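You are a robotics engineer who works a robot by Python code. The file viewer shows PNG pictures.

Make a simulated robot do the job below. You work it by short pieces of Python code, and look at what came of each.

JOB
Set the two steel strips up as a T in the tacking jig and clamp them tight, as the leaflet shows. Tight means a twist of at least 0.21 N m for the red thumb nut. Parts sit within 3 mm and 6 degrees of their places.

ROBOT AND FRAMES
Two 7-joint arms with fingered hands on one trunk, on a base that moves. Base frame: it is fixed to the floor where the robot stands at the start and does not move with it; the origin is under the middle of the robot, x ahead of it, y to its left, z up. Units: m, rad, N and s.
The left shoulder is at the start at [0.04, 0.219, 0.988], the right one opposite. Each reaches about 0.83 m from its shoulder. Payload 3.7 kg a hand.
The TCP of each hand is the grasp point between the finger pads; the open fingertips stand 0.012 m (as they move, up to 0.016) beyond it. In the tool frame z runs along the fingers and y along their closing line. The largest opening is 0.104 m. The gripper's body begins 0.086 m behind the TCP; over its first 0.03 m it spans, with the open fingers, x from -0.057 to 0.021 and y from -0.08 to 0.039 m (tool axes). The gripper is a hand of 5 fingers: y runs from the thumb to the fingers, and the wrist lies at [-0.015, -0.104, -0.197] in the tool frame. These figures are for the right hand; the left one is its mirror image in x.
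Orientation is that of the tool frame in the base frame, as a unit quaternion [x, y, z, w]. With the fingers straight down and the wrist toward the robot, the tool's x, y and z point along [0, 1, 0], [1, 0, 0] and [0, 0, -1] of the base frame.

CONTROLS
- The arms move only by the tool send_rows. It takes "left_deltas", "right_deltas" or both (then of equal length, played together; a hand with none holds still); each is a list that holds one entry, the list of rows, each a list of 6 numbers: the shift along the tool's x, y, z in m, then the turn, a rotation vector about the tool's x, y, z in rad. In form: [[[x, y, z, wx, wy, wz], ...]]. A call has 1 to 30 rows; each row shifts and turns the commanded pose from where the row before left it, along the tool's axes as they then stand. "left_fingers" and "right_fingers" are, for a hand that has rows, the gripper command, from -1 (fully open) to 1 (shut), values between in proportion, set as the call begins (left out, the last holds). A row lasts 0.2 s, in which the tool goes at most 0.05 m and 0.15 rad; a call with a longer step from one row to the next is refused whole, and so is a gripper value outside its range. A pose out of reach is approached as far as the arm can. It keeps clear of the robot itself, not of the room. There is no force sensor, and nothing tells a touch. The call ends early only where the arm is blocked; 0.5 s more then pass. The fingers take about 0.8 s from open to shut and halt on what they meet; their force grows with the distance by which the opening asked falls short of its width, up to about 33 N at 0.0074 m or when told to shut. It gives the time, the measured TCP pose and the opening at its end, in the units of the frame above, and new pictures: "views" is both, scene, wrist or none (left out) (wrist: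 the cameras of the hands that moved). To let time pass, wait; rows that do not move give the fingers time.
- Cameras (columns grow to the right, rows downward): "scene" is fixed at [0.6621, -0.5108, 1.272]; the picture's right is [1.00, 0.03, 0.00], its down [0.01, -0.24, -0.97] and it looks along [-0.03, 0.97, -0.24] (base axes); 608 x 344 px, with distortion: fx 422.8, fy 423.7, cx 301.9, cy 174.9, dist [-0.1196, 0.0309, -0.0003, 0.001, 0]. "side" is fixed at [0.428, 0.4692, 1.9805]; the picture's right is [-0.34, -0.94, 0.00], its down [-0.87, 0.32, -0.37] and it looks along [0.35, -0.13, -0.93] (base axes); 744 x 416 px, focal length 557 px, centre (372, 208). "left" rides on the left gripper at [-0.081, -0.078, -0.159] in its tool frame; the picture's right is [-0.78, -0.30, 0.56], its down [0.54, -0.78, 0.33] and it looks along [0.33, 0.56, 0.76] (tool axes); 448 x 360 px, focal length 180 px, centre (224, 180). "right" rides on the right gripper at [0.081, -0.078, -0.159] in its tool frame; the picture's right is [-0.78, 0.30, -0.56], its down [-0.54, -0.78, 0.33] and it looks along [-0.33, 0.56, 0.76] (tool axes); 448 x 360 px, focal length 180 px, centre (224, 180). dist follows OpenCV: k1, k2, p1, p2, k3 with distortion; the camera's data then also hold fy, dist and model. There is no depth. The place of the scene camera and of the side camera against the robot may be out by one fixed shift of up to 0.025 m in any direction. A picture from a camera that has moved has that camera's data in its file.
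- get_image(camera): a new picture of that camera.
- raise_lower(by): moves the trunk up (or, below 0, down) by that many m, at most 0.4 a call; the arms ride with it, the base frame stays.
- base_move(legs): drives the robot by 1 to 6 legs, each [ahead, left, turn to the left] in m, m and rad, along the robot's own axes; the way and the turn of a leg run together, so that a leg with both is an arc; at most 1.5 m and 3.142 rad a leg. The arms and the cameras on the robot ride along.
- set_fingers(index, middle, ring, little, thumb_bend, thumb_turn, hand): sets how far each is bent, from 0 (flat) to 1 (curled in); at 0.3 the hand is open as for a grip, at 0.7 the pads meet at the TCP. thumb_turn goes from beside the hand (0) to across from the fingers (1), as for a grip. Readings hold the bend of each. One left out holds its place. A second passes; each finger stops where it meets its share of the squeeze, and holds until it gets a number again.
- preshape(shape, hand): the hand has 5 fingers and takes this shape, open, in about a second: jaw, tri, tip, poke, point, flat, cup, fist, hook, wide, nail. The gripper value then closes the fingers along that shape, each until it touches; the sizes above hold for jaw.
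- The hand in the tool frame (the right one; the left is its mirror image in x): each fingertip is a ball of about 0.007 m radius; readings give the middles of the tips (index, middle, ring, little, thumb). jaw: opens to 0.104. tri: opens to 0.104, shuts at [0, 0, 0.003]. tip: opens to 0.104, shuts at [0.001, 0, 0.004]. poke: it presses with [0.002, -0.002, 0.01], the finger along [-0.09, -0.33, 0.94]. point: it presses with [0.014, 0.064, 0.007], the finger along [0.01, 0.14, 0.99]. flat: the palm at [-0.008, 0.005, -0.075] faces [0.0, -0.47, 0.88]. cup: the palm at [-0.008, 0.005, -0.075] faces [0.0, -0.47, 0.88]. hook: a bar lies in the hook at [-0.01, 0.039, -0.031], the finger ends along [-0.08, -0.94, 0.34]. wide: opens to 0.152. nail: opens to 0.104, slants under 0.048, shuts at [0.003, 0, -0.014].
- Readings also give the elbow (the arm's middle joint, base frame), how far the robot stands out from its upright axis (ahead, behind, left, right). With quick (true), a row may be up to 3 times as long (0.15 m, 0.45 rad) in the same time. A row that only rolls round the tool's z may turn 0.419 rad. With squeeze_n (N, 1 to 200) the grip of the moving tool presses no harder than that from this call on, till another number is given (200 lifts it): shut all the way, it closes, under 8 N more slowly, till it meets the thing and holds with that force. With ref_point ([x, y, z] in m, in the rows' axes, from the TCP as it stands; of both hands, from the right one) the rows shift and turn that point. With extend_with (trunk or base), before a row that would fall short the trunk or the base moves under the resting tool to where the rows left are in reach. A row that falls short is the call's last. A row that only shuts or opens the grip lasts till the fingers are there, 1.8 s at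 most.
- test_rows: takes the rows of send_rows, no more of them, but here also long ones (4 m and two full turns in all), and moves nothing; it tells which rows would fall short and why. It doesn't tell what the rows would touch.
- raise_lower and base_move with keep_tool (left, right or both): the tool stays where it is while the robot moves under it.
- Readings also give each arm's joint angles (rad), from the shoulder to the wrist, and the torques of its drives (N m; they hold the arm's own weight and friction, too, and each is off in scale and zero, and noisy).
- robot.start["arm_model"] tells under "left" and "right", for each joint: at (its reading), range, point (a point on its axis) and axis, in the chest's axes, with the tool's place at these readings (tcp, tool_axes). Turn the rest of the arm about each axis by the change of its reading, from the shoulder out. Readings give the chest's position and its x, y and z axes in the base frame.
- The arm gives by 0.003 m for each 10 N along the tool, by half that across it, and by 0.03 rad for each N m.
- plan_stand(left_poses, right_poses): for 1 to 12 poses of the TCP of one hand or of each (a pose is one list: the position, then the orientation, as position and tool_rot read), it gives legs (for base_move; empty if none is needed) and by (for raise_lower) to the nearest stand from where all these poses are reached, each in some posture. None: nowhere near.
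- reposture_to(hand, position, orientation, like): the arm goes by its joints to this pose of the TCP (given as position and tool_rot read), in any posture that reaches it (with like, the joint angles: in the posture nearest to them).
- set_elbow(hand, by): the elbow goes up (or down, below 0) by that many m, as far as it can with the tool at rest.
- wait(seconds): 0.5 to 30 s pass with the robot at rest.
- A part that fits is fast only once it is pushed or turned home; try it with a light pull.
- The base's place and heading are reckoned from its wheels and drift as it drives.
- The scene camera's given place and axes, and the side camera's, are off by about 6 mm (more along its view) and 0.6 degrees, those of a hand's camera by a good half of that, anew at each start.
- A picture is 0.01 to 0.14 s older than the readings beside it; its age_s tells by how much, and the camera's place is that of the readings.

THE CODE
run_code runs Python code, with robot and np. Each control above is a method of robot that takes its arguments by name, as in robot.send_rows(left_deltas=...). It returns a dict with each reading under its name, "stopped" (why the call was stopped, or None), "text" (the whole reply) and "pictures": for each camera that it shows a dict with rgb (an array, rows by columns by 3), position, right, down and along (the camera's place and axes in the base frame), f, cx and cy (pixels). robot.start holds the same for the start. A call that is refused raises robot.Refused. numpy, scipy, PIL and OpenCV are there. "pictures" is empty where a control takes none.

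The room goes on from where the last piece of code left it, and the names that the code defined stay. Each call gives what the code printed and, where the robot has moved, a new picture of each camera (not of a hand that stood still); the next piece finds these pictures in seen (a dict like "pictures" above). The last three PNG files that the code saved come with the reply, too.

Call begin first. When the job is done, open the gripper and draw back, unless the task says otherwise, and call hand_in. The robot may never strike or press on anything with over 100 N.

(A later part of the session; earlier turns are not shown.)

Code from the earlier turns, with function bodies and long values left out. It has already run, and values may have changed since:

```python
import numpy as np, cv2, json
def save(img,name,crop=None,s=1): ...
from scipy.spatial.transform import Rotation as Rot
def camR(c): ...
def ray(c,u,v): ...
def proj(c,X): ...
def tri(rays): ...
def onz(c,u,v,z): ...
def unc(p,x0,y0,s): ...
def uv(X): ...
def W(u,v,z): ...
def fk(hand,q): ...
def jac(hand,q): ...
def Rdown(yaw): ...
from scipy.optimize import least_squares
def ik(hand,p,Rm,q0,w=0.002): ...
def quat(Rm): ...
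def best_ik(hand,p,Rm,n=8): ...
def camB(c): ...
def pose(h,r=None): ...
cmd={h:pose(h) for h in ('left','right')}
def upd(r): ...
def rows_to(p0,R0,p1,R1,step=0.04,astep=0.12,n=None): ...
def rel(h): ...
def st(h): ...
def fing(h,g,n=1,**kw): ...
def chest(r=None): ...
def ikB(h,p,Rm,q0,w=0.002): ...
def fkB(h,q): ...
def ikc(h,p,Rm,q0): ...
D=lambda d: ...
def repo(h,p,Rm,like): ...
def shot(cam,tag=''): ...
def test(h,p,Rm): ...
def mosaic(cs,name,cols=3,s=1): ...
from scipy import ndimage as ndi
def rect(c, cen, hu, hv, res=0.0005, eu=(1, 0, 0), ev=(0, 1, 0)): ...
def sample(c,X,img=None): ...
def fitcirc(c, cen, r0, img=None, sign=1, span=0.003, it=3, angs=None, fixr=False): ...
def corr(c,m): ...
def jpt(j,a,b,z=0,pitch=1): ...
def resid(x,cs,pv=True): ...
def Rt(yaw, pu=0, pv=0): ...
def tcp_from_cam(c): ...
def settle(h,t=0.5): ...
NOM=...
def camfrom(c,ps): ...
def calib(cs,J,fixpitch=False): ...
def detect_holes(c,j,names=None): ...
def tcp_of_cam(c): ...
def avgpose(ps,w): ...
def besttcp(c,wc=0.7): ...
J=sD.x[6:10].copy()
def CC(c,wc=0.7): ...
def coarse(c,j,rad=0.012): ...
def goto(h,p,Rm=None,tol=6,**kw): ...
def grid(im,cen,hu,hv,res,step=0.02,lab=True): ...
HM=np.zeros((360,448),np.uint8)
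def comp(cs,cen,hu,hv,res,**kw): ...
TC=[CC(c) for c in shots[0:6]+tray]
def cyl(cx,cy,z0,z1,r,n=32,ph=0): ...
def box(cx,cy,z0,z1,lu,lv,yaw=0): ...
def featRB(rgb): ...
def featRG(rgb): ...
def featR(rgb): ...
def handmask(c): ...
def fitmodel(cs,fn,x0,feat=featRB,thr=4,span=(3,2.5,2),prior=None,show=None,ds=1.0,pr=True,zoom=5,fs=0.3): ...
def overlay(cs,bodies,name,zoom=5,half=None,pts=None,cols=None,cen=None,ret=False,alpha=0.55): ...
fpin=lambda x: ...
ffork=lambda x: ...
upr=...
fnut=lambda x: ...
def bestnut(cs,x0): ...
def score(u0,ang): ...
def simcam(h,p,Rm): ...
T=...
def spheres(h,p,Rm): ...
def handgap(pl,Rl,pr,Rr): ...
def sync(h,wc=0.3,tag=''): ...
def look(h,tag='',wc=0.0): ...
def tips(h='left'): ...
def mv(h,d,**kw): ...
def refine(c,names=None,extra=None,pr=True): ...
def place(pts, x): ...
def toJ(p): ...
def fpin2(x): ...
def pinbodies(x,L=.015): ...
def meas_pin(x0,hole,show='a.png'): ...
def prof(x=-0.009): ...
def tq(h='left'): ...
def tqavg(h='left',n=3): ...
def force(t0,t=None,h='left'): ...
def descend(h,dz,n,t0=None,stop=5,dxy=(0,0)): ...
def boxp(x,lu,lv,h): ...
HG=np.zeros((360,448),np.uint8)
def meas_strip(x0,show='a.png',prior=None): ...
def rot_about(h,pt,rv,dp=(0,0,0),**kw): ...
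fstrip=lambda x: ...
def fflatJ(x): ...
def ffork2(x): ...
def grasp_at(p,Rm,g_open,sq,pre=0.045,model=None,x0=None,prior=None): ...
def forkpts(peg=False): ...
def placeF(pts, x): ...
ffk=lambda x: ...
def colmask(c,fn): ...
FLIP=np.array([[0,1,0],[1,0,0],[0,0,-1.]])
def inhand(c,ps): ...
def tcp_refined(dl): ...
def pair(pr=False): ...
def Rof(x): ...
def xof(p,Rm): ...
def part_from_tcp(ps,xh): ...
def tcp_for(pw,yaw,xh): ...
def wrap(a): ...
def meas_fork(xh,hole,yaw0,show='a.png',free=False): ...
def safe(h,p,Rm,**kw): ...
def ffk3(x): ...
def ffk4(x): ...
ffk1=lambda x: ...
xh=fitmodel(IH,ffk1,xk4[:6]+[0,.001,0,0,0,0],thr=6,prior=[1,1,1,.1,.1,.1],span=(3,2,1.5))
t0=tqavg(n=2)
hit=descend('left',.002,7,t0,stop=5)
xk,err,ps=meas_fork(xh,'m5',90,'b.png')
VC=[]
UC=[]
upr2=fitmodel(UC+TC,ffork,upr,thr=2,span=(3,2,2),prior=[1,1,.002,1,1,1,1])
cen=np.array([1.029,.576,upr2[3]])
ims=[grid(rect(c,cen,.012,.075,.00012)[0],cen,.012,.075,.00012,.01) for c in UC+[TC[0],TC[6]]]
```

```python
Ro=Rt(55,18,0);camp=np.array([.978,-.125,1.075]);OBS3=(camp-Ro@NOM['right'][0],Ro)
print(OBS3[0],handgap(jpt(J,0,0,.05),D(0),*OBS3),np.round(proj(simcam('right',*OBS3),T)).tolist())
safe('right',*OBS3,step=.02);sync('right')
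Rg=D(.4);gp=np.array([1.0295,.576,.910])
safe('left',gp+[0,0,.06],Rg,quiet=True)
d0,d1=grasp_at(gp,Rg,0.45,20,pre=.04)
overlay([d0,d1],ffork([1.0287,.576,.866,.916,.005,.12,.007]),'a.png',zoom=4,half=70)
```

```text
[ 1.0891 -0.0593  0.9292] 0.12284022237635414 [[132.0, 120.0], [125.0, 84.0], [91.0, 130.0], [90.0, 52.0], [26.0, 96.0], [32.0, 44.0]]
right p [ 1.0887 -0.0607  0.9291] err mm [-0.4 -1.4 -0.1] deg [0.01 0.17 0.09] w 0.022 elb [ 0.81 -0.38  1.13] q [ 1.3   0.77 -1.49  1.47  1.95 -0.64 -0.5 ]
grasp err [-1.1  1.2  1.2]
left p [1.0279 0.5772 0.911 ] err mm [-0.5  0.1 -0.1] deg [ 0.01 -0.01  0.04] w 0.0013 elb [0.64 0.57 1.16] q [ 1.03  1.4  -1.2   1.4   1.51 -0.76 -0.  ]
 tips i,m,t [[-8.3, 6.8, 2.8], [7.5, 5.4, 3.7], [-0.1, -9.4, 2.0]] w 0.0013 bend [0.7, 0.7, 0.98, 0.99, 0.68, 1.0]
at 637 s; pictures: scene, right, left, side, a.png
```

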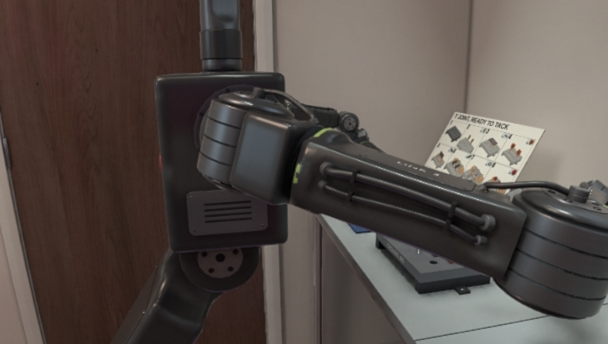

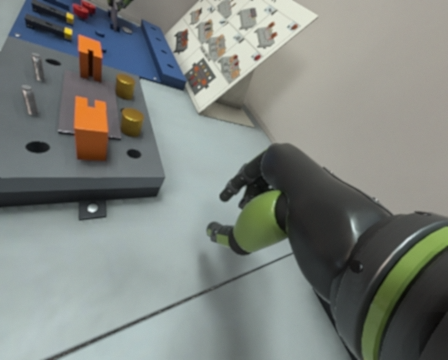

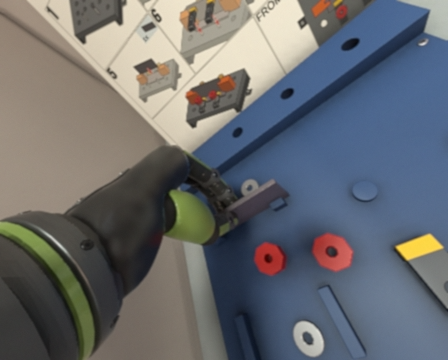

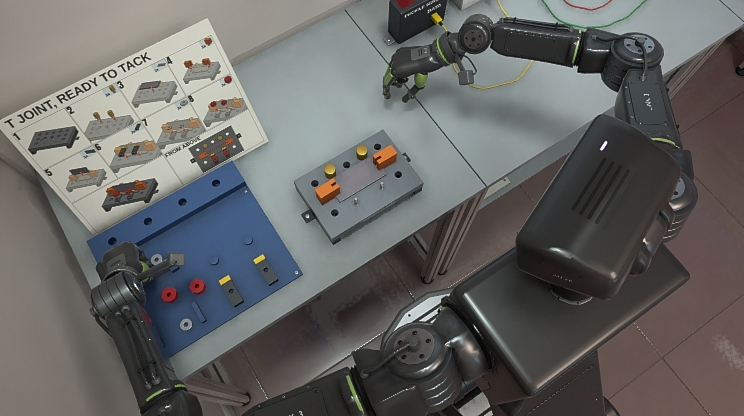

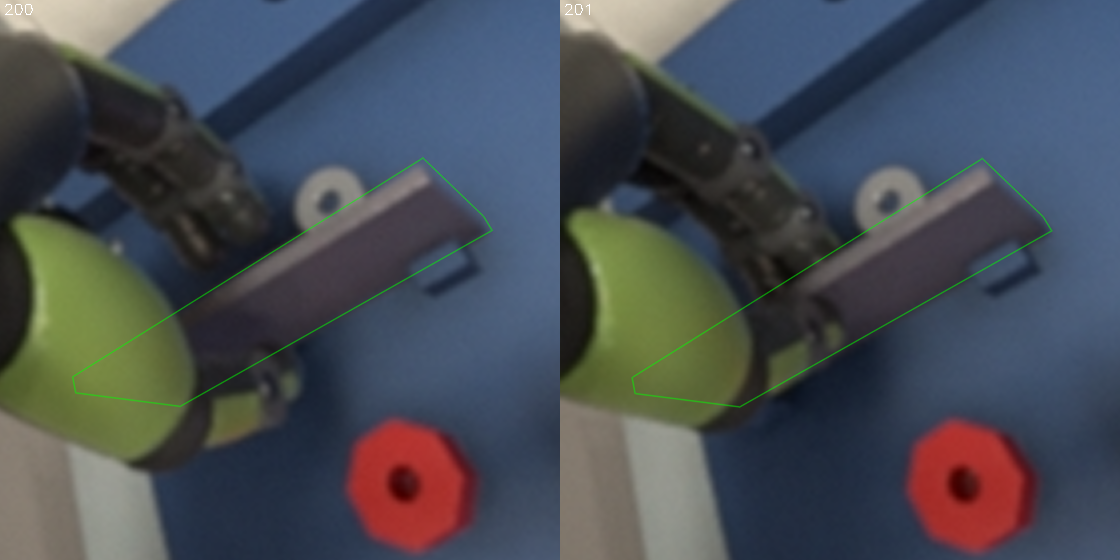

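```python
t0=tqavg(n=2)
mv('left',(0,0,.006),step=.002,quiet=True);settle('left',1.);tips();print(force(t0));d0=look('left')
mv('left',(0,0,.014),step=.003,quiet=True);settle('left',2.);tips();print(force(t0));d1=look('left')
fup=lambda x:[placeF(box(0,0,0,.05,.005,.12),x)]
for d in (d0,d1): d['mask']=HG
HU=np.zeros((360,448),np.uint8);cv2.fillPoly(HU,[np.array([(0,215),(60,205),(120,165),(160,140),(200,145),(240,195),(228,208),(238,218),(236,232),(205,250),(165,245),(125,305),(115,360),(0,360)])],1)
ih=[inhand(d,d['best']) for d in (d0,d1)]
for d in ih: d['mask']=HU
overlay(ih,fup(np.array([.0005,-.001,-.045,0,0,0])),'a.png',zoom=4,half=70)
```

```text
tips i,m,t [[-8.3, 6.8, 2.8], [8.8, 5.1, 4.2], [-0.1, -9.4, 2.0]] w 0.0007 bend [0.71, 0.7, 1.0, 1.0, 0.68, 1.0]
[-0.6876  0.9828 -1.0306]
 tips i,m,t [[-7.6, 5.2, 2.8], [10.1, 3.4, 4.9], [0.8, -9.4, 1.8]] w 0.0007 bend [0.71, 0.71, 1.0, 1.0, 0.68, 1.0]
[-1.0138  0.7448 -1.4596]
at 644 s; pictures: scene, left, side, a.png
```

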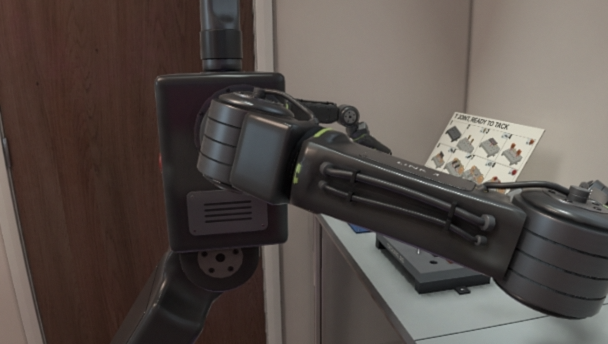

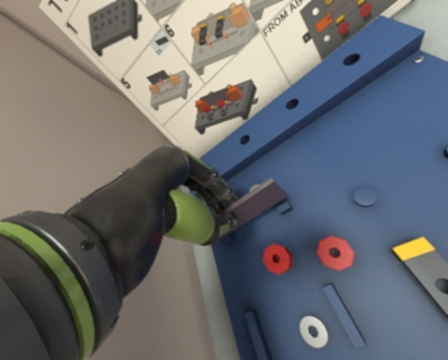

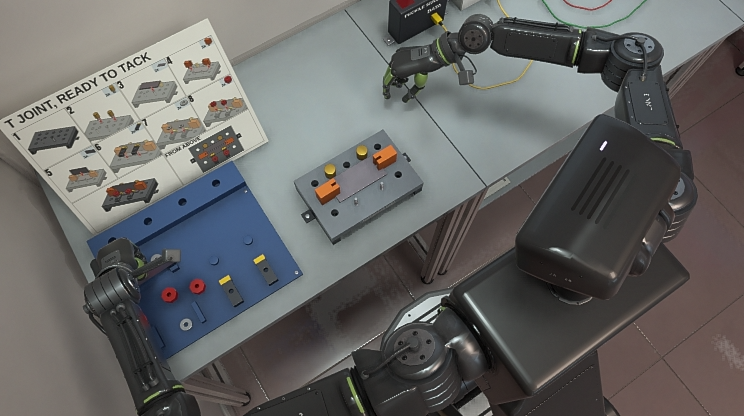

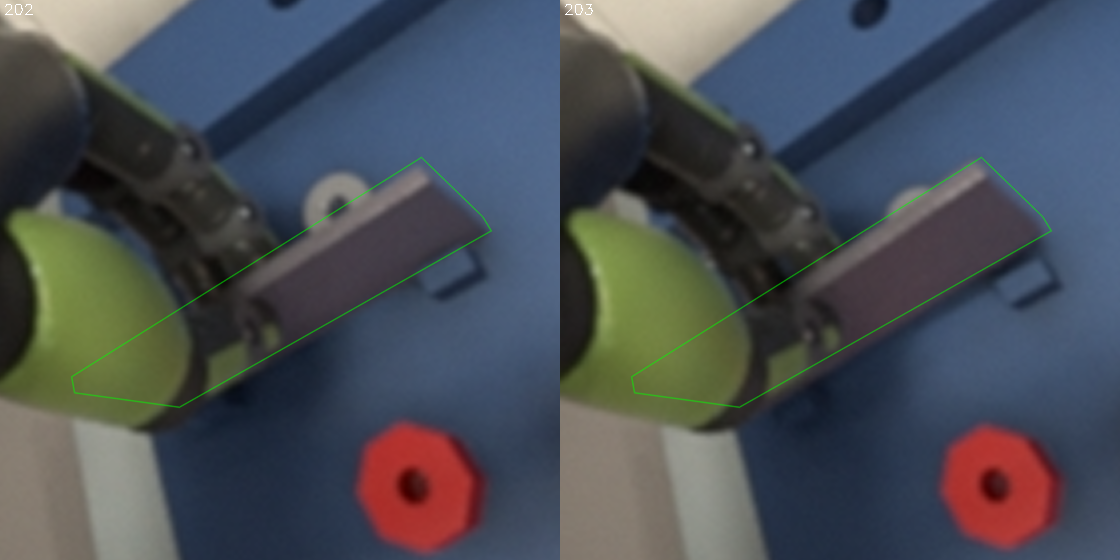

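```python
settle('left',3.);tips();d2=look('left')
res=[]
for d in (d0,d1,d2):
    e=inhand(d,d['best']);e['mask']=HU
    x=fitmodel([e],fup,[-.001,-.001,-.045,0,0.03,0],thr=2,span=(4,3,2),prior=[1,.0005,.0005,.01,1,1],pr=False);res.append(x);print(np.round(x[:3]*1000,1),np.round(np.degrees(x[3:]),1))
assert abs(res[2][4]-res[1][4])<0.03
mv('left',(0,0,.03),step=.006,quiet=True)
safe('left',(1.02,.45,1.0),D(0),step=.02,quiet=True);tips()
safe('left',jpt(J,0,0,.105),D(0),step=.02,quiet=True);tips()
dl,dr,ps=pair(True)
x0=part_from_tcp(ps,res[2])
overlay([dl,dr],fup(x0),'a.png',zoom=5,half=70)
```

```text
tips i,m,t [[-7.6, 5.2, 2.8], [8.9, 4.2, 3.3], [1.1, -10.4, 1.3]] w 0.0013 bend [0.71, 0.71, 1.0, 1.0, 0.68, 1.0]
[ -1.2   0.7 -45. ] [-0.  -0.9  1.4]
[ -2.6   0.9 -45. ] [0.2 2.3 1.8]
[ -2.7   1.2 -45. ] [0.6 2.1 1.8]
 tips i,m,t [[-9.1, 4.7, 2.7], [8.9, 4.2, 3.3], [-0.4, -10.1, 3.1]] w 0.0 bend [0.71, 0.71, 1.0, 1.0, 0.69, 1.0]
 tips i,m,t [[-9.1, 4.7, 2.7], [9.6, 3.4, 3.0], [-0.4, -10.1, 3.1]] w 0.0007 bend [0.71, 0.71, 1.0, 1.0, 0.68, 1.0]
 refine left ['b5', 'f1', 'f5'] [ 0.5 -0.1  0.  -0.9  0.9 -1.1] res 0.08
 refine right ['b5', 'f1', 'f5'] [-0.2  0.2 -0.5 -0.8  0.2  1.2] res 0.02
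at 654 s; pictures: scene, left, side, a.png
```

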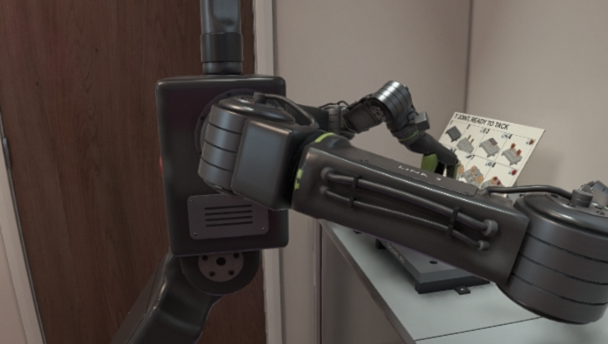

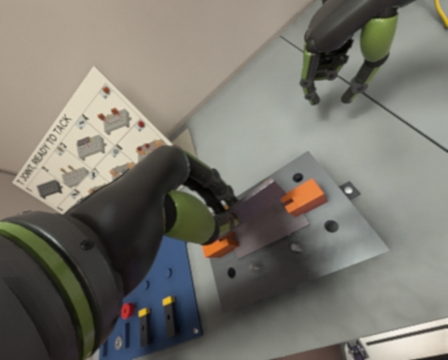

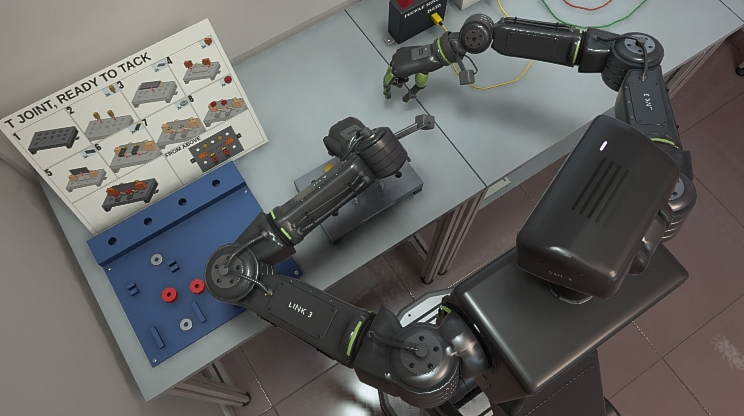

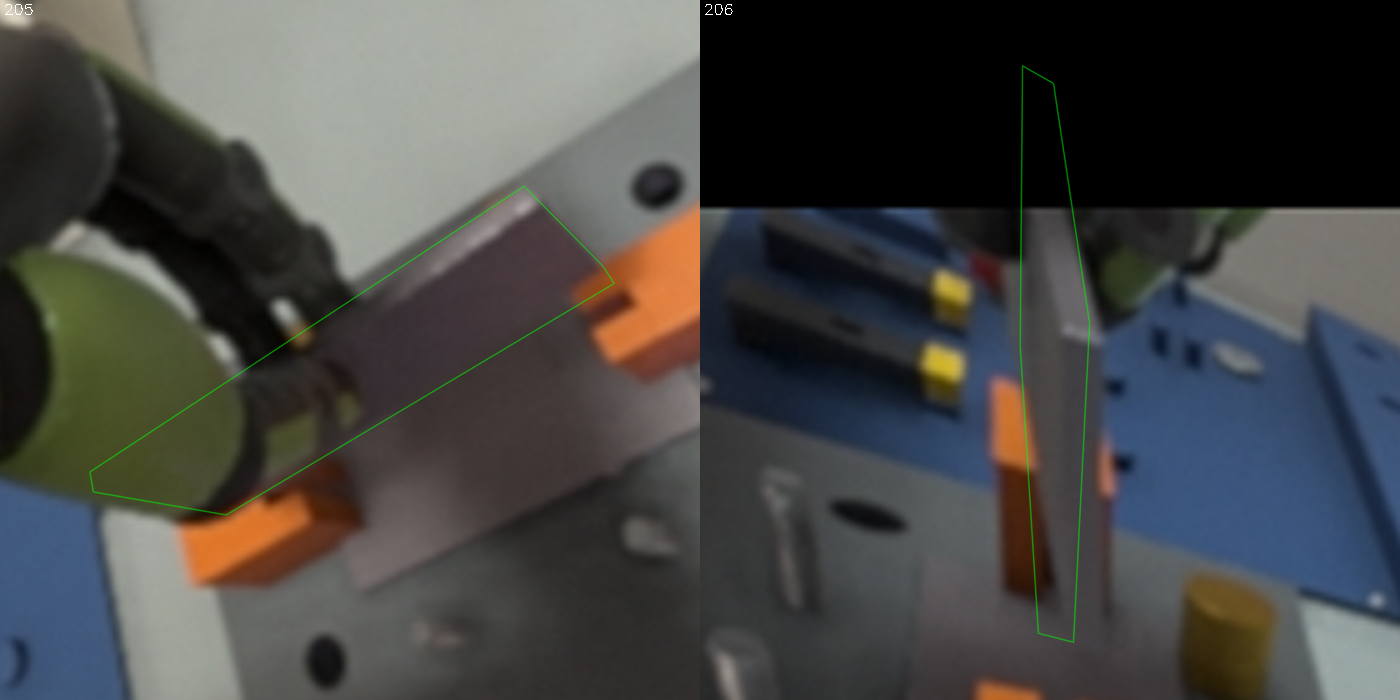

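```python
Ro=Rt(55,28,0);camp=np.array([.965,-.125,1.075]);OBS3=(camp-Ro@NOM['right'][0],Ro)
print(OBS3[0],handgap(jpt(J,0,0,.05),D(0),*OBS3),np.round(proj(simcam('right',*OBS3),T)).tolist())
safe('right',*OBS3,step=.02);sync('right')
def lookn(h,n=3):
    d=look(h);acc=[d['rgb'].astype(float)]
    for i in range(n-1): acc.append(robot.get_image(camera=h)['pictures'][h]['rgb'].astype(float))
    d['rgbf']=np.mean(acc,0).astype(np.float32);d['rgb']=np.round(d['rgbf']).astype(np.uint8);return d
def pair(pr=False,n=3):
    settle('left');dl=refine(lookn('left',n),pr=pr);dr=refine(lookn('right',n),pr=pr);return dl,dr,tcp_refined(dl)
BOXF=[(0,1,2,3),(7,6,5,4),(0,4,5,1),(1,5,6,2),(2,6,7,3),(3,7,4,0)]
def visedges(c,b):
    cen=b.mean(0);E=set()
    for f in BOXF:
        fc=b[list(f)].mean(0);n=fc-cen;n/=np.linalg.norm(n);v=c['position']-fc
        if n@v/np.linalg.norm(v)>0.02:
            for i in range(4): E.add(tuple(sorted((f[i],f[(i+1)%4]))))
    return sorted(E)
def fitedges(cs,fn,x0,prior,span=(4,3,2,1.5),thr=1.0,occ=None,pr=True,seg=4):
    x=np.array(x0,float)
    IM=[np.sqrt(c.get('rgbf',c['rgb']).astype(np.float32))*16 for c in cs]
    for sp in span:
        obs=[];b=fn(x)[0]
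        for ci,c in enumerate(cs):
            p=proj(c,b);m=handmask(c).copy();H,Wd=m.shape
            for a_,b_ in visedges(c,b):
                L_=np.linalg.norm(p[b_]-p[a_])
                if L_<3: continue
                n=max(1,int((L_-2)/seg));e=(p[b_]-p[a_])/L_;nr=np.array([e[1],-e[0]]);hl=min(seg,L_-2)/2
                for k in range(n):
                    tt=(1+(k+.5)*(L_-2)/n)/L_;q=p[a_]+tt*(p[b_]-p[a_])
                    if not(5<q[0]<Wd-6 and 5<q[1]<H-6) or m[int(q[1]),int(q[0])]: continue
                    if occ is not None and occ(c,b[a_]+tt*(b[b_]-b[a_])): continue
                    t=np.arange(-sp-1,sp+1.01,.2);S_=q+t[:,None,None]*nr+np.linspace(-hl,hl,5)[None,:,None]*e
                    v=np.stack([ndi.map_coordinates(IM[ci][...,ch],[S_[...,1],S_[...,0]],order=3,prefilter=False,mode='nearest').mean(1) for ch in range(3)],1)
                    g=np.linalg.norm(np.gradient(v,axis=0)*5,axis=1)
                    pk=[i for i in range(2,len(t)-2) if g[i]>=g[i-1] and g[i]>g[i+1] and g[i]>thr and abs(t[i])<sp]
                    if not pk: continue
                    i=max(pk,key=lambda i:g[i]**.5*np.exp(-.5*(t[i]/(.7*sp))**2))
                    o=t[i]+.1*(g[i-1]-g[i+1])/(g[i-1]-2*g[i]+g[i+1]-1e-9)
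                    obs.append((ci,a_,b_,tt,*(q+o*nr),*nr,min(1,g[i]/4)**.5))
        O=np.array(obs)
        def f(x):
            b=fn(x)[0];out=[]
            for ci,c in enumerate(cs):
                o=O[O[:,0]==ci];p=proj(c,b);q=p[o[:,1].astype(int)]*(1-o[:,3:4])+p[o[:,2].astype(int)]*o[:,3:4]
                out.append(((q-o[:,4:6])*o[:,6:8]).sum(1)*o[:,8])
            return np.concatenate(out+[(x-np.array(x0))/np.array(prior)*.3])
        s_=least_squares(f,x,loss='cauchy',f_scale=.4,x_scale=1e-3);x=s_.x
    if pr: print('n',len(O),'med',round(float(np.median(np.abs(s_.fun))),2))
    return x,[O[O[:,0]==i][:,4:6] for i in range(len(cs))]
def bright(c,g=1.7):
    d=dict(c);d['rgb']=np.clip(c.get('rgbf',c['rgb']).astype(float)*g,0,255).astype(np.uint8);return d
def showedges(cs,b,pts,name,zoom=5,half=70,g=1.7,cen=None):
    ims=[]
    for i,c in enumerate(cs):
        segs=[b[list(e)] for e in visedges(c,b)]
        ims+=overlay([bright(c,g)],segs,'',zoom=zoom,half=half,pts=[pts[i]] if pts else None,ret=True,alpha=.45,cen=b.mean(0) if cen is None else cen)
    mosaic(ims,name,len(ims))
dl,dr,ps=pair(True);dl['mask']=HU
x0=part_from_tcp(ps,np.array([-.002,0,-.045,0,0.02,0.08]))
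xu,pts=fitedges([dl,dr],fup,x0,[.003,.002,.002,.05,.1,.1])
print(np.round(toJ(xu[:3])*1000,1),np.degrees(xu[3:]))
showedges([dl,dr],fup(xu)[0],pts,'a.png',zoom=6)
```

```text
[ 1.0761 -0.035   0.9428] 0.11762286795313032 [[142.0, 156.0], [133.0, 125.0], [108.0, 170.0], [101.0, 102.0], [48.0, 146.0], [52.0, 101.0]]
right p [ 1.0748 -0.0359  0.9423] err mm [-1.3 -0.9 -0.5] deg [ 0.17 -0.09  0.14] w 0.022 elb [ 0.79 -0.39  1.11] q [ 1.2   0.8  -1.38  1.54  2.07 -0.57 -0.57]
 refine left ['b5', 'f1', 'f5'] [ 0.4 -0.1 -0.  -1.   0.6 -0.6] res 0.08
 refine right ['b5', 'f1', 'f5'] [ 0.1 -0.4 -0.  -2.2  2.   0.9] res 0.04
n 91 med 0.35
[-1.8 -1.8 63.4] [-0.9984  2.9638  2.8661]
at 657 s; pictures: scene, right, side, a.png
```

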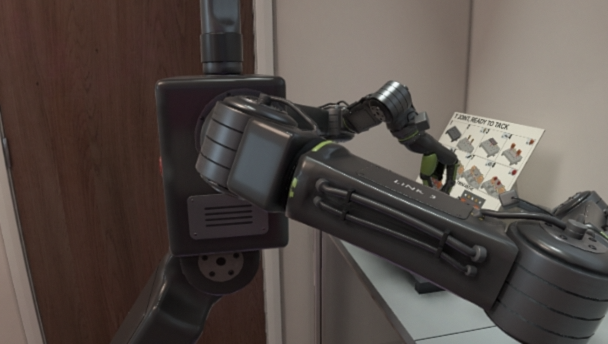

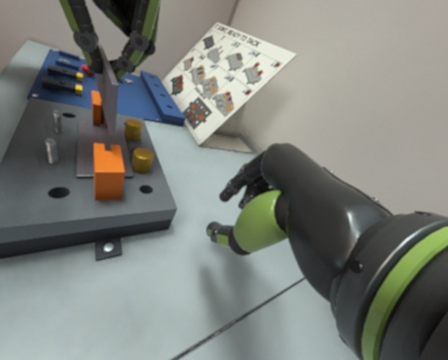

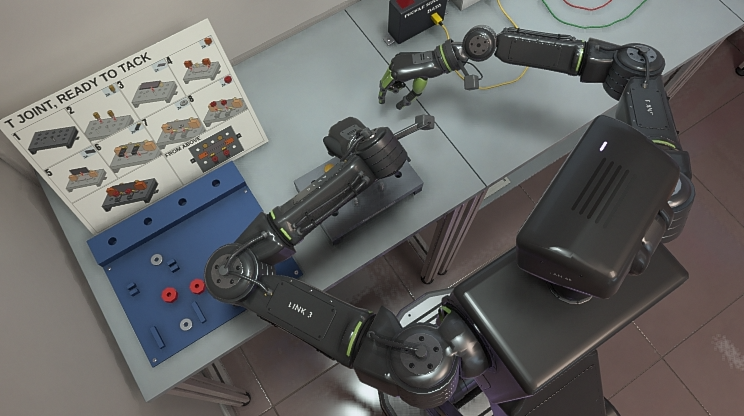

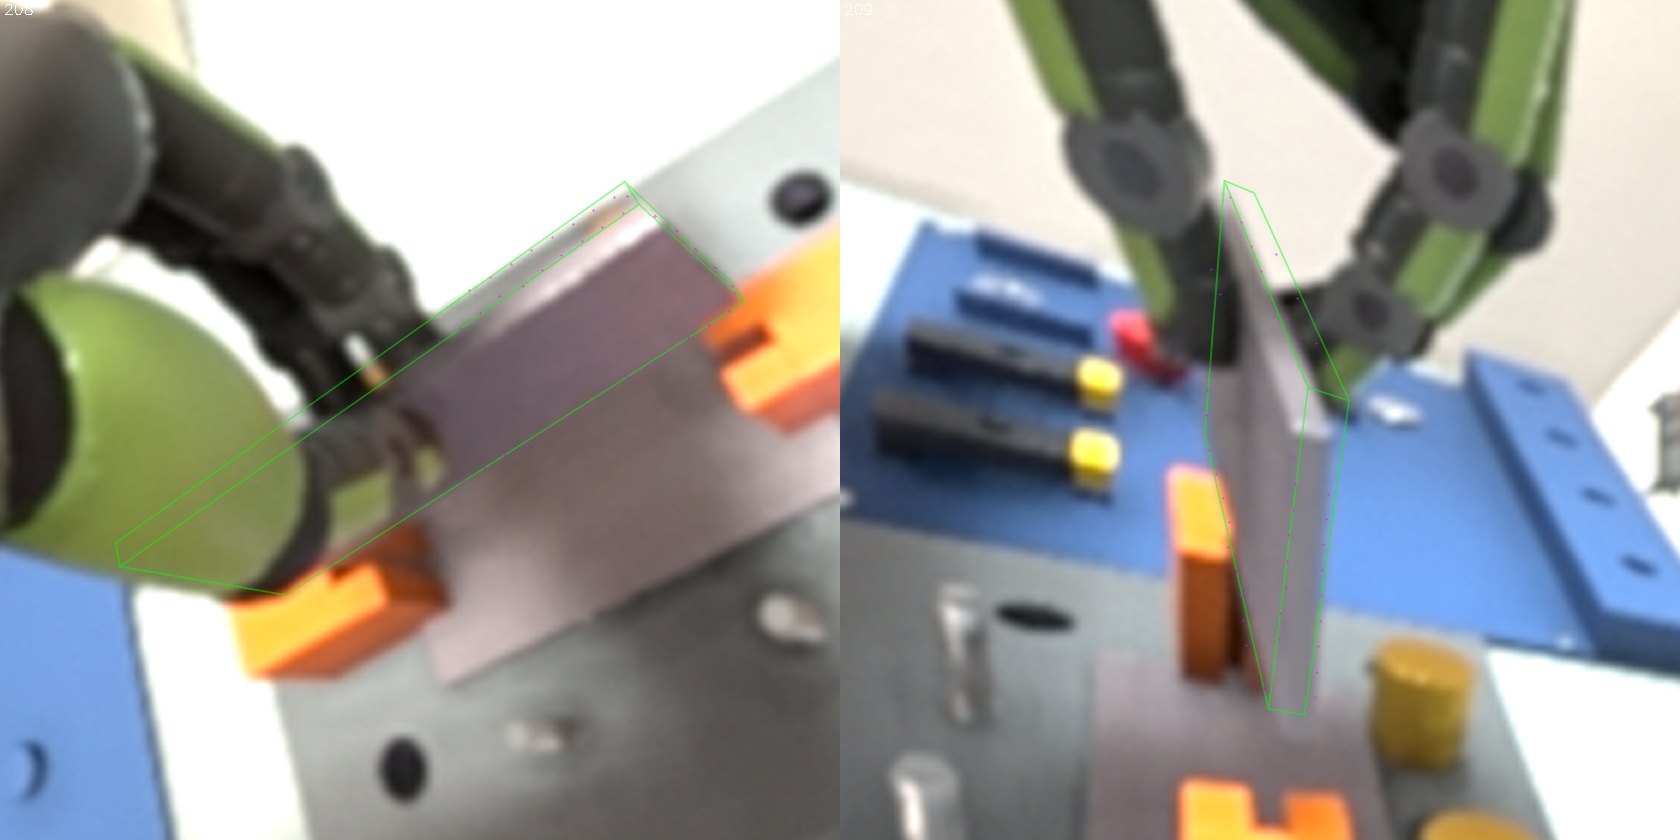

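```python
def origin(c,cen,half): m=proj(c,cen)[0];return np.array([int(m[0])-half,int(m[1])-half])
cen=fup(xu)[0].mean(0)
oL,oR=origin(dl,cen,70),origin(dr,cen,70)
# box vertex order: 0(+,+) 1(+,-) 2(-,-) 3(-,+) bottom; 4..7 top
ob=[(dl,5,oL+np.array([640,205])/6),(dl,6,oL+np.array([655,222])/6),(dr,6,oR+np.array([1293-840,427])/6),(dr,5,oR+np.array([1328-840,435])/6),(dr,2,oR+np.array([1278-840,735])/6),(dr,1,oR+np.array([1314-840,738])/6),(dr,7,oR+np.array([1220-840,192])/6)]
s_=least_squares(lambda x:np.concatenate([proj(c,fup(x)[0][i])[0]-p for c,i,p in ob]),xu,x_scale=1e-3)
print(np.round(s_.fun,1));x1=s_.x;print(np.round(toJ(x1[:3])*1000,1),np.degrees(x1[3:]))
xu,pts=fitedges([dl,dr],fup,x1,[.003,.002,.002,.05,.1,.1],span=(2,1.5,1.2))
print(np.round(toJ(xu[:3])*1000,1),np.degrees(xu[3:]))
showedges([dl,dr],fup(xu)[0],pts,'a.png',zoom=6,g=1.4)
```

```text
[-0.  -0.5 -0.   0.6 -0.5 -0.2  0.6  0.1  0.1  0.1 -0.1  0.1  0.  -0.1]
[ 0.5  0.1 59.5] [ 0.8745 -1.0108  2.352 ]
n 103 med 0.25
[-0.7 -1.2 59.5] [ 0.4851 -1.1856  3.3399]
at 657 s; pictures: a.png
```

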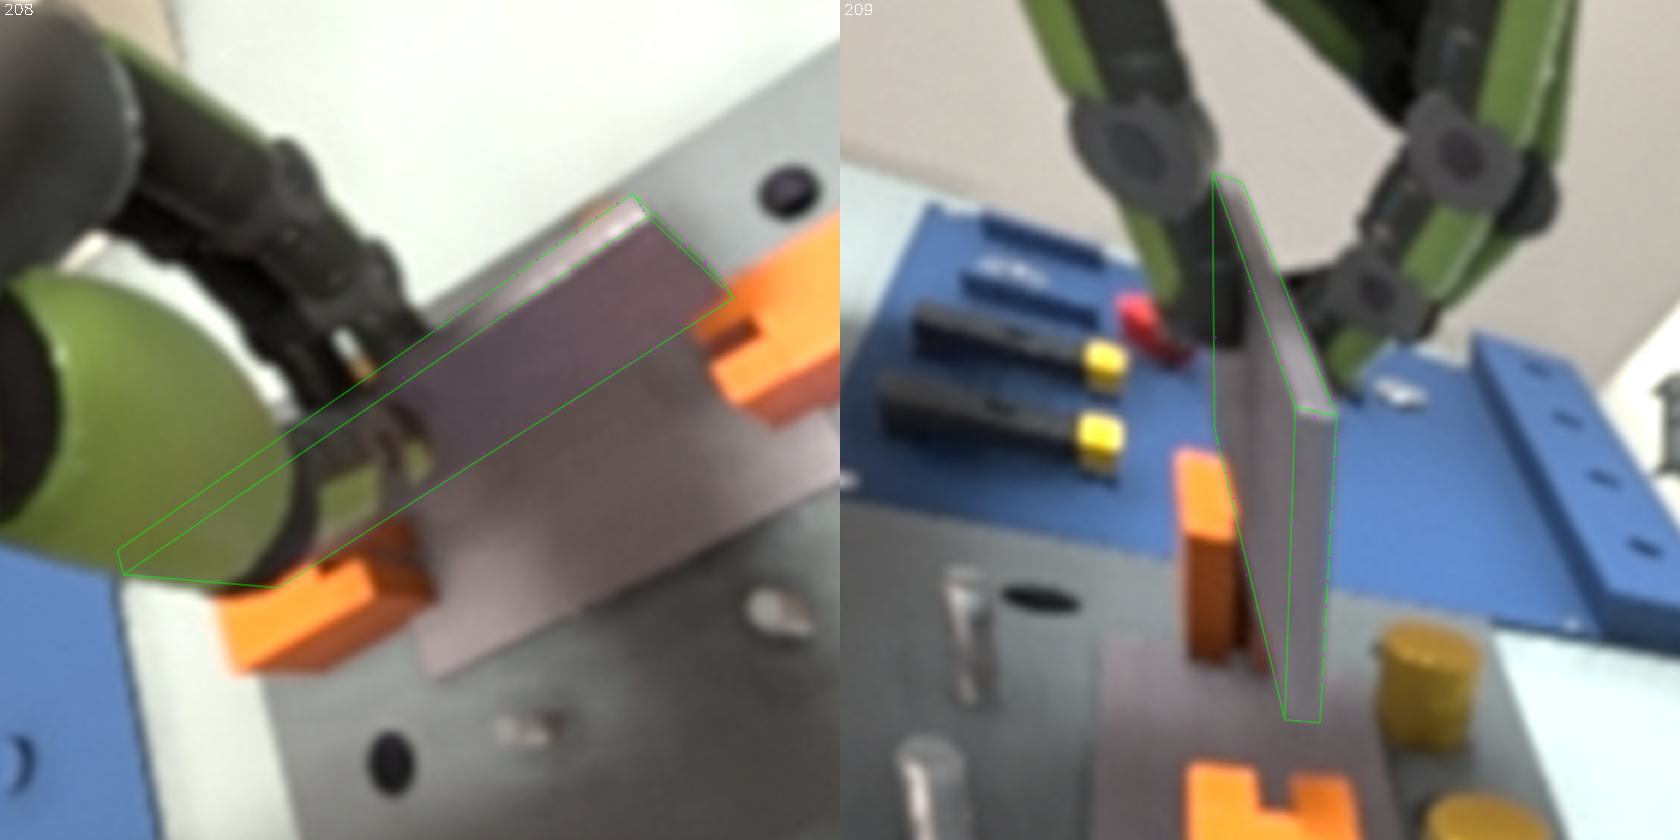

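```python
def inh(ps,x):
    A=ps[1]@FLIP;return xof(A.T@(x[:3]-ps[0]),A.T@Rof(x))
def tcp_for2(xw,xh):
    A=Rof(xw)@Rof(xh).T;return xw[:3]-A@xh[:3],A@FLIP
def want_up(uR,vR,zR,tilt,uL=None):
    # right bottom corner (mid-thickness) at jig (uR,vR,zR); left end at u=uL
    uL=uR if uL is None else uL
    Rm=Rot.from_rotvec([0,0,J[3]-(uL-uR)/.12]).as_matrix()@Rot.from_rotvec([tilt,0,0]).as_matrix()
    return xof(jpt(J,uR,vR,zR)+Rm@[0,.06,0],Rm)
def meas_up(xh,show='a.png',zoom=6):
    dl,dr,ps=pair();dl['mask']=HU;x0=part_from_tcp(ps,xh)
    def occ(c,X):
        # hidden inside a slot or behind the right fork
        for s in np.linspace(0,.05,26):
            q=toJ(X+(c['position']-X)/np.linalg.norm(c['position']-X)*s)
            if q[2]<.041 and .047<abs(q[1])<.095 and (.002<abs(q[0])<.013 or (abs(q[1])>.061 and abs(q[0])<.013)): return True
        return False
    x,pts=fitedges([dl,dr],fup,x0,[.002,.001,.001,.02,.05,.05],span=(2.5,1.5,1.2),occ=occ,pr=False)
    cR=toJ(placeF(np.array([0,-.06,0]),x))*1000;cL=toJ(placeF(np.array([0,.06,0]),x))*1000
    xh2=inh(ps,x)
    print('right corner',np.round(cR,1),'left corner',np.round(cL,1),'lean',round(np.degrees(x[4]),2),'| in hand',np.round(xh2[:3]*1000,1),np.round(np.degrees(xh2[3:]),1))
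    showedges([dl,dr],fup(x)[0],None,show,zoom=zoom,g=1.3,cen=x[:3]+[0,0,.01])
    return x,xh2,ps
def move_part(x_now,x_want,**kw):
    # apply to the commanded TCP the same rigid motion that takes the part from x_now to x_want
    Rr=Rof(x_want)@Rof(x_now).T;p,Rm=cmd['left']
    return goto('left',x_want[:3]+Rr@(p-x_now[:3]),Rr@Rm,**kw)
xh=inh(ps,xu);print(xh)
move_part(xu,want_up(-.0002,-.057,.047,.05),step=.004,astep=.02)
xu,xh,ps=meas_up(xh)
```

```text
[-0.0013  0.0006 -0.0463  0.0098 -0.0209  0.0579]
left p [0.9777 0.119  1.0011] err mm [-0.9  0.4  1.1] deg [-0.1  -0.34 -0.03] w 0.0 elb [0.84 0.41 1.13] q [ 1.33  0.56 -1.26  2.13  0.85 -1.75  1.31]
right corner [  0.7 -54.9  46.1] left corner [-0.5 64.9 53.1] lean -0.46 | in hand [ -1.4   1.1 -46.4] [ 1.1 -1.3  3.8]
at 659 s; pictures: scene, left, side, a.png
```

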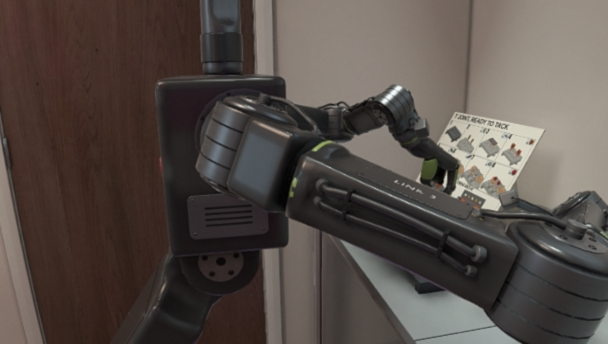

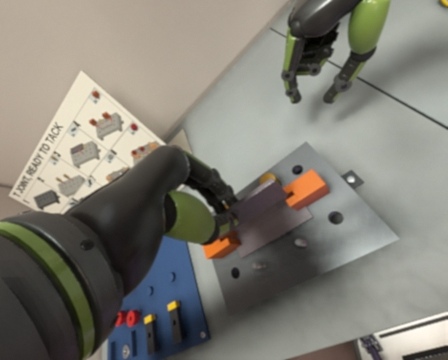

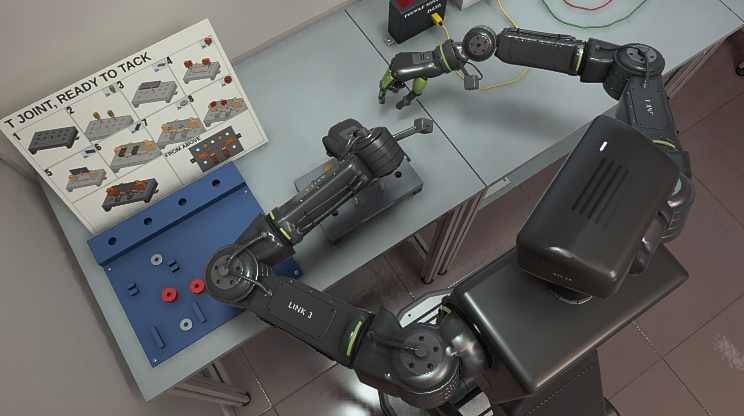

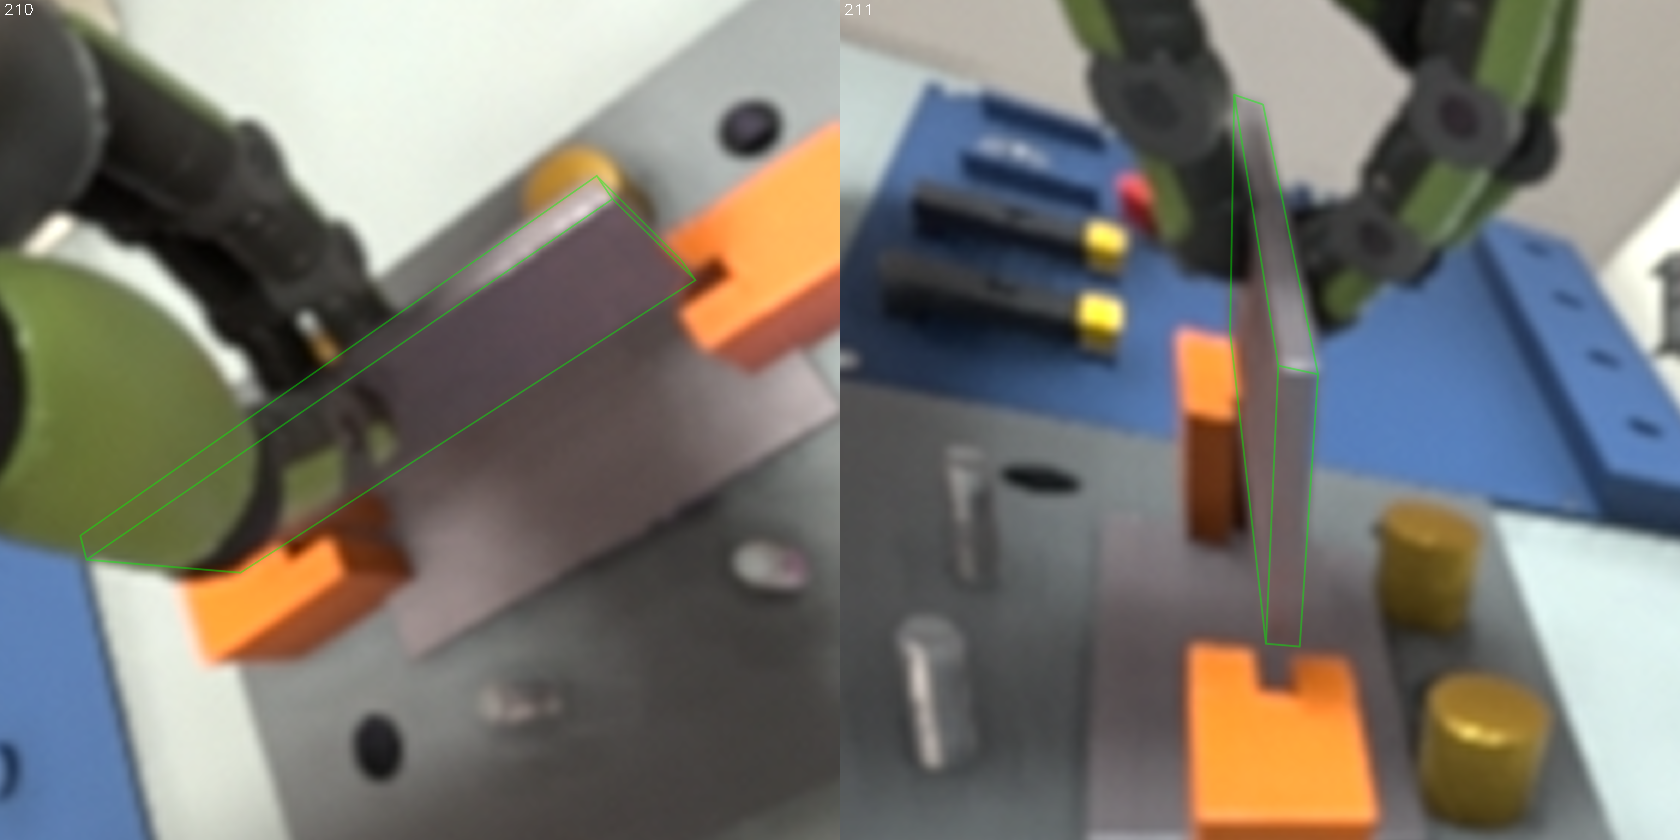

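```python
move_part(xu,want_up(-.0001,-.056,.042,.058,0.0002),step=.003,astep=.02)
xu,xh,ps=meas_up(xh)
```

```text
left p [0.9799 0.1173 0.9957] err mm [ 0.9 -0.2 -0.1] deg [-0.03 -0.2  -0.07] w 0.0 elb [0.84 0.41 1.13] q [ 1.32  0.57 -1.26  2.12  0.85 -1.73  1.29]
right corner [  0.4 -56.1  42.6] left corner [ 1.1 63.7 49.3] lean 0.12 | in hand [ -1.4   0.5 -45.9] [ 0.8 -1.3  3.7]
at 660 s; pictures: scene, left, side, a.png
```

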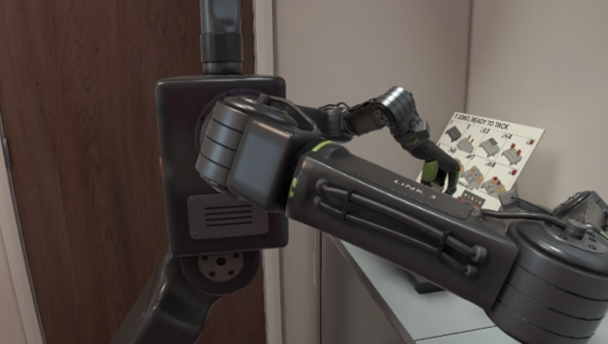

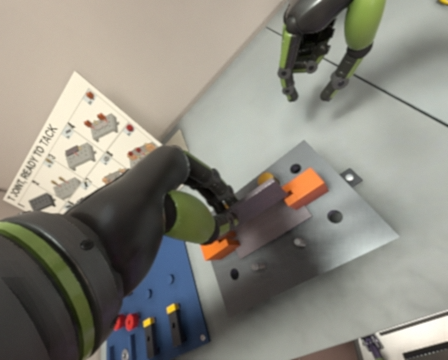

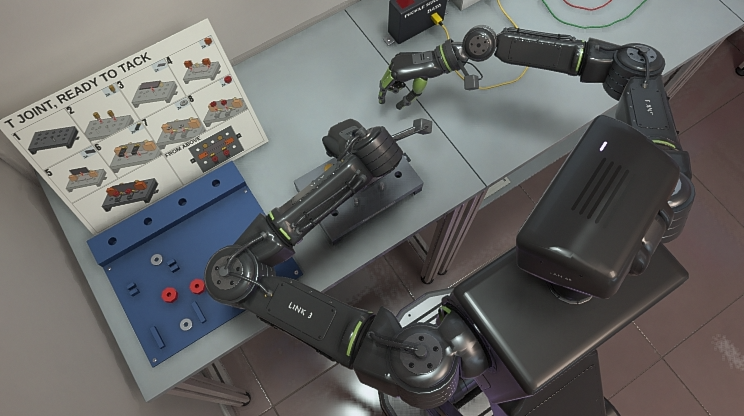

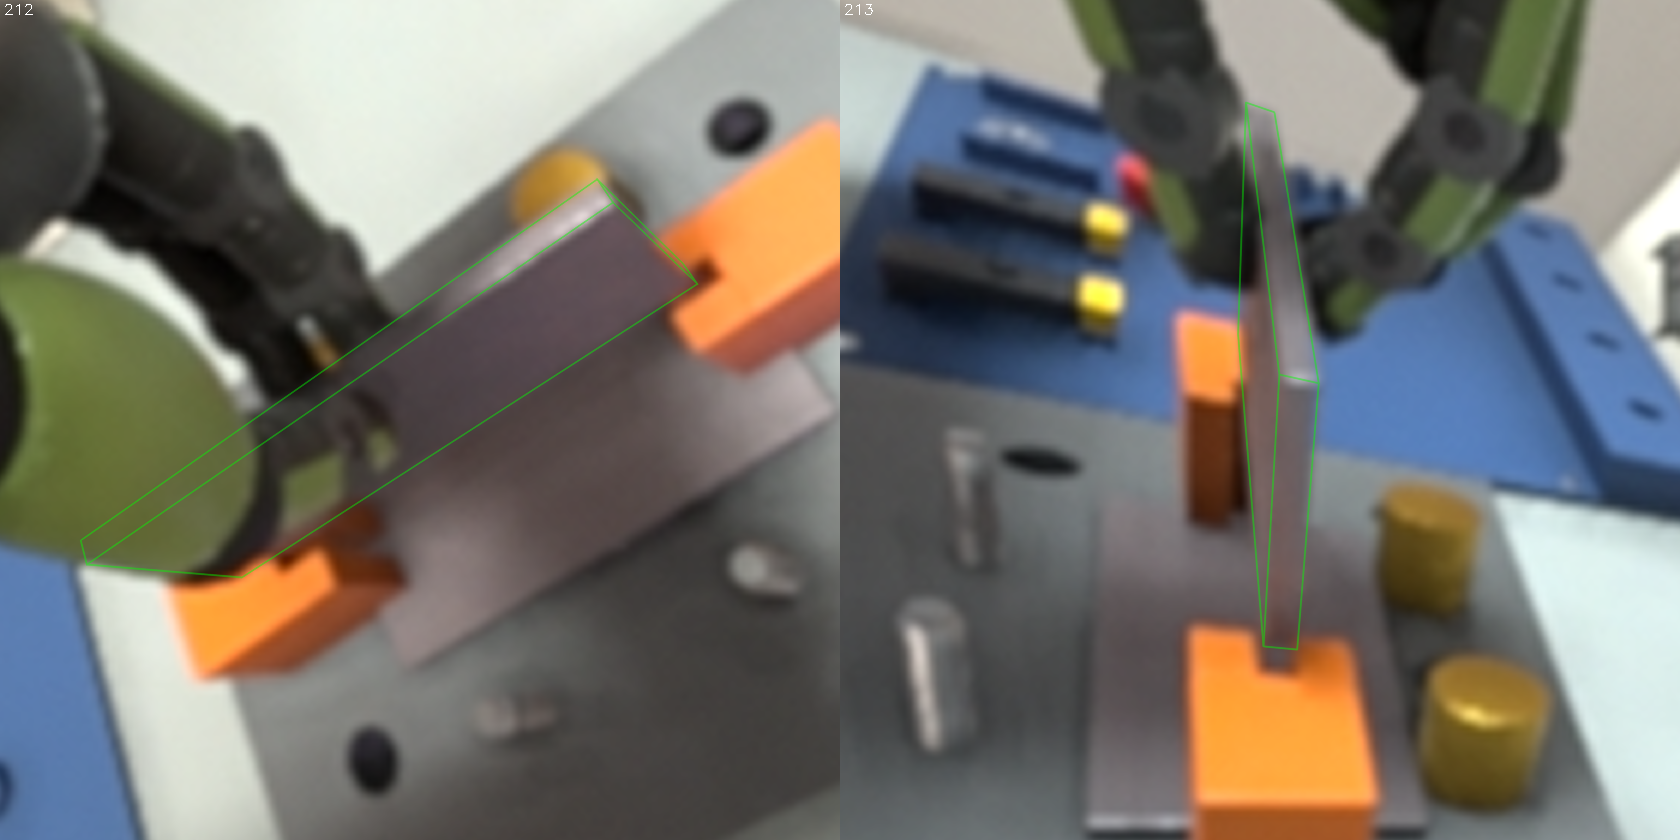

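```python
t0=tqavg(n=2)
mv('left',(-.0006,0,-.001),quiet=True)
descend('left',.0015,3,t0,stop=3.5)
xu,xh,ps=meas_up(xh)
```

```text
cmd z 0.9933 meas z 0.9939 err [1.5 0.9 0.6] F [-1.1  0.5  1.4]
  cmd z 0.9918 meas z 0.9911 err [ 0.3  0.9 -0.7] F [-1.2  0.6  1.3]
  cmd z 0.9903 meas z 0.9899 err [-0.3  0.3 -0.4] F [-0.5 -0.1  0.9]
right corner [ -0.5 -55.9  37.4] left corner [-0.9 63.9 43.9] lean -0.2 | in hand [ -1.4   0.4 -46. ] [ 0.7 -1.7  4.2]
at 664 s; pictures: scene, left, side, a.png
```

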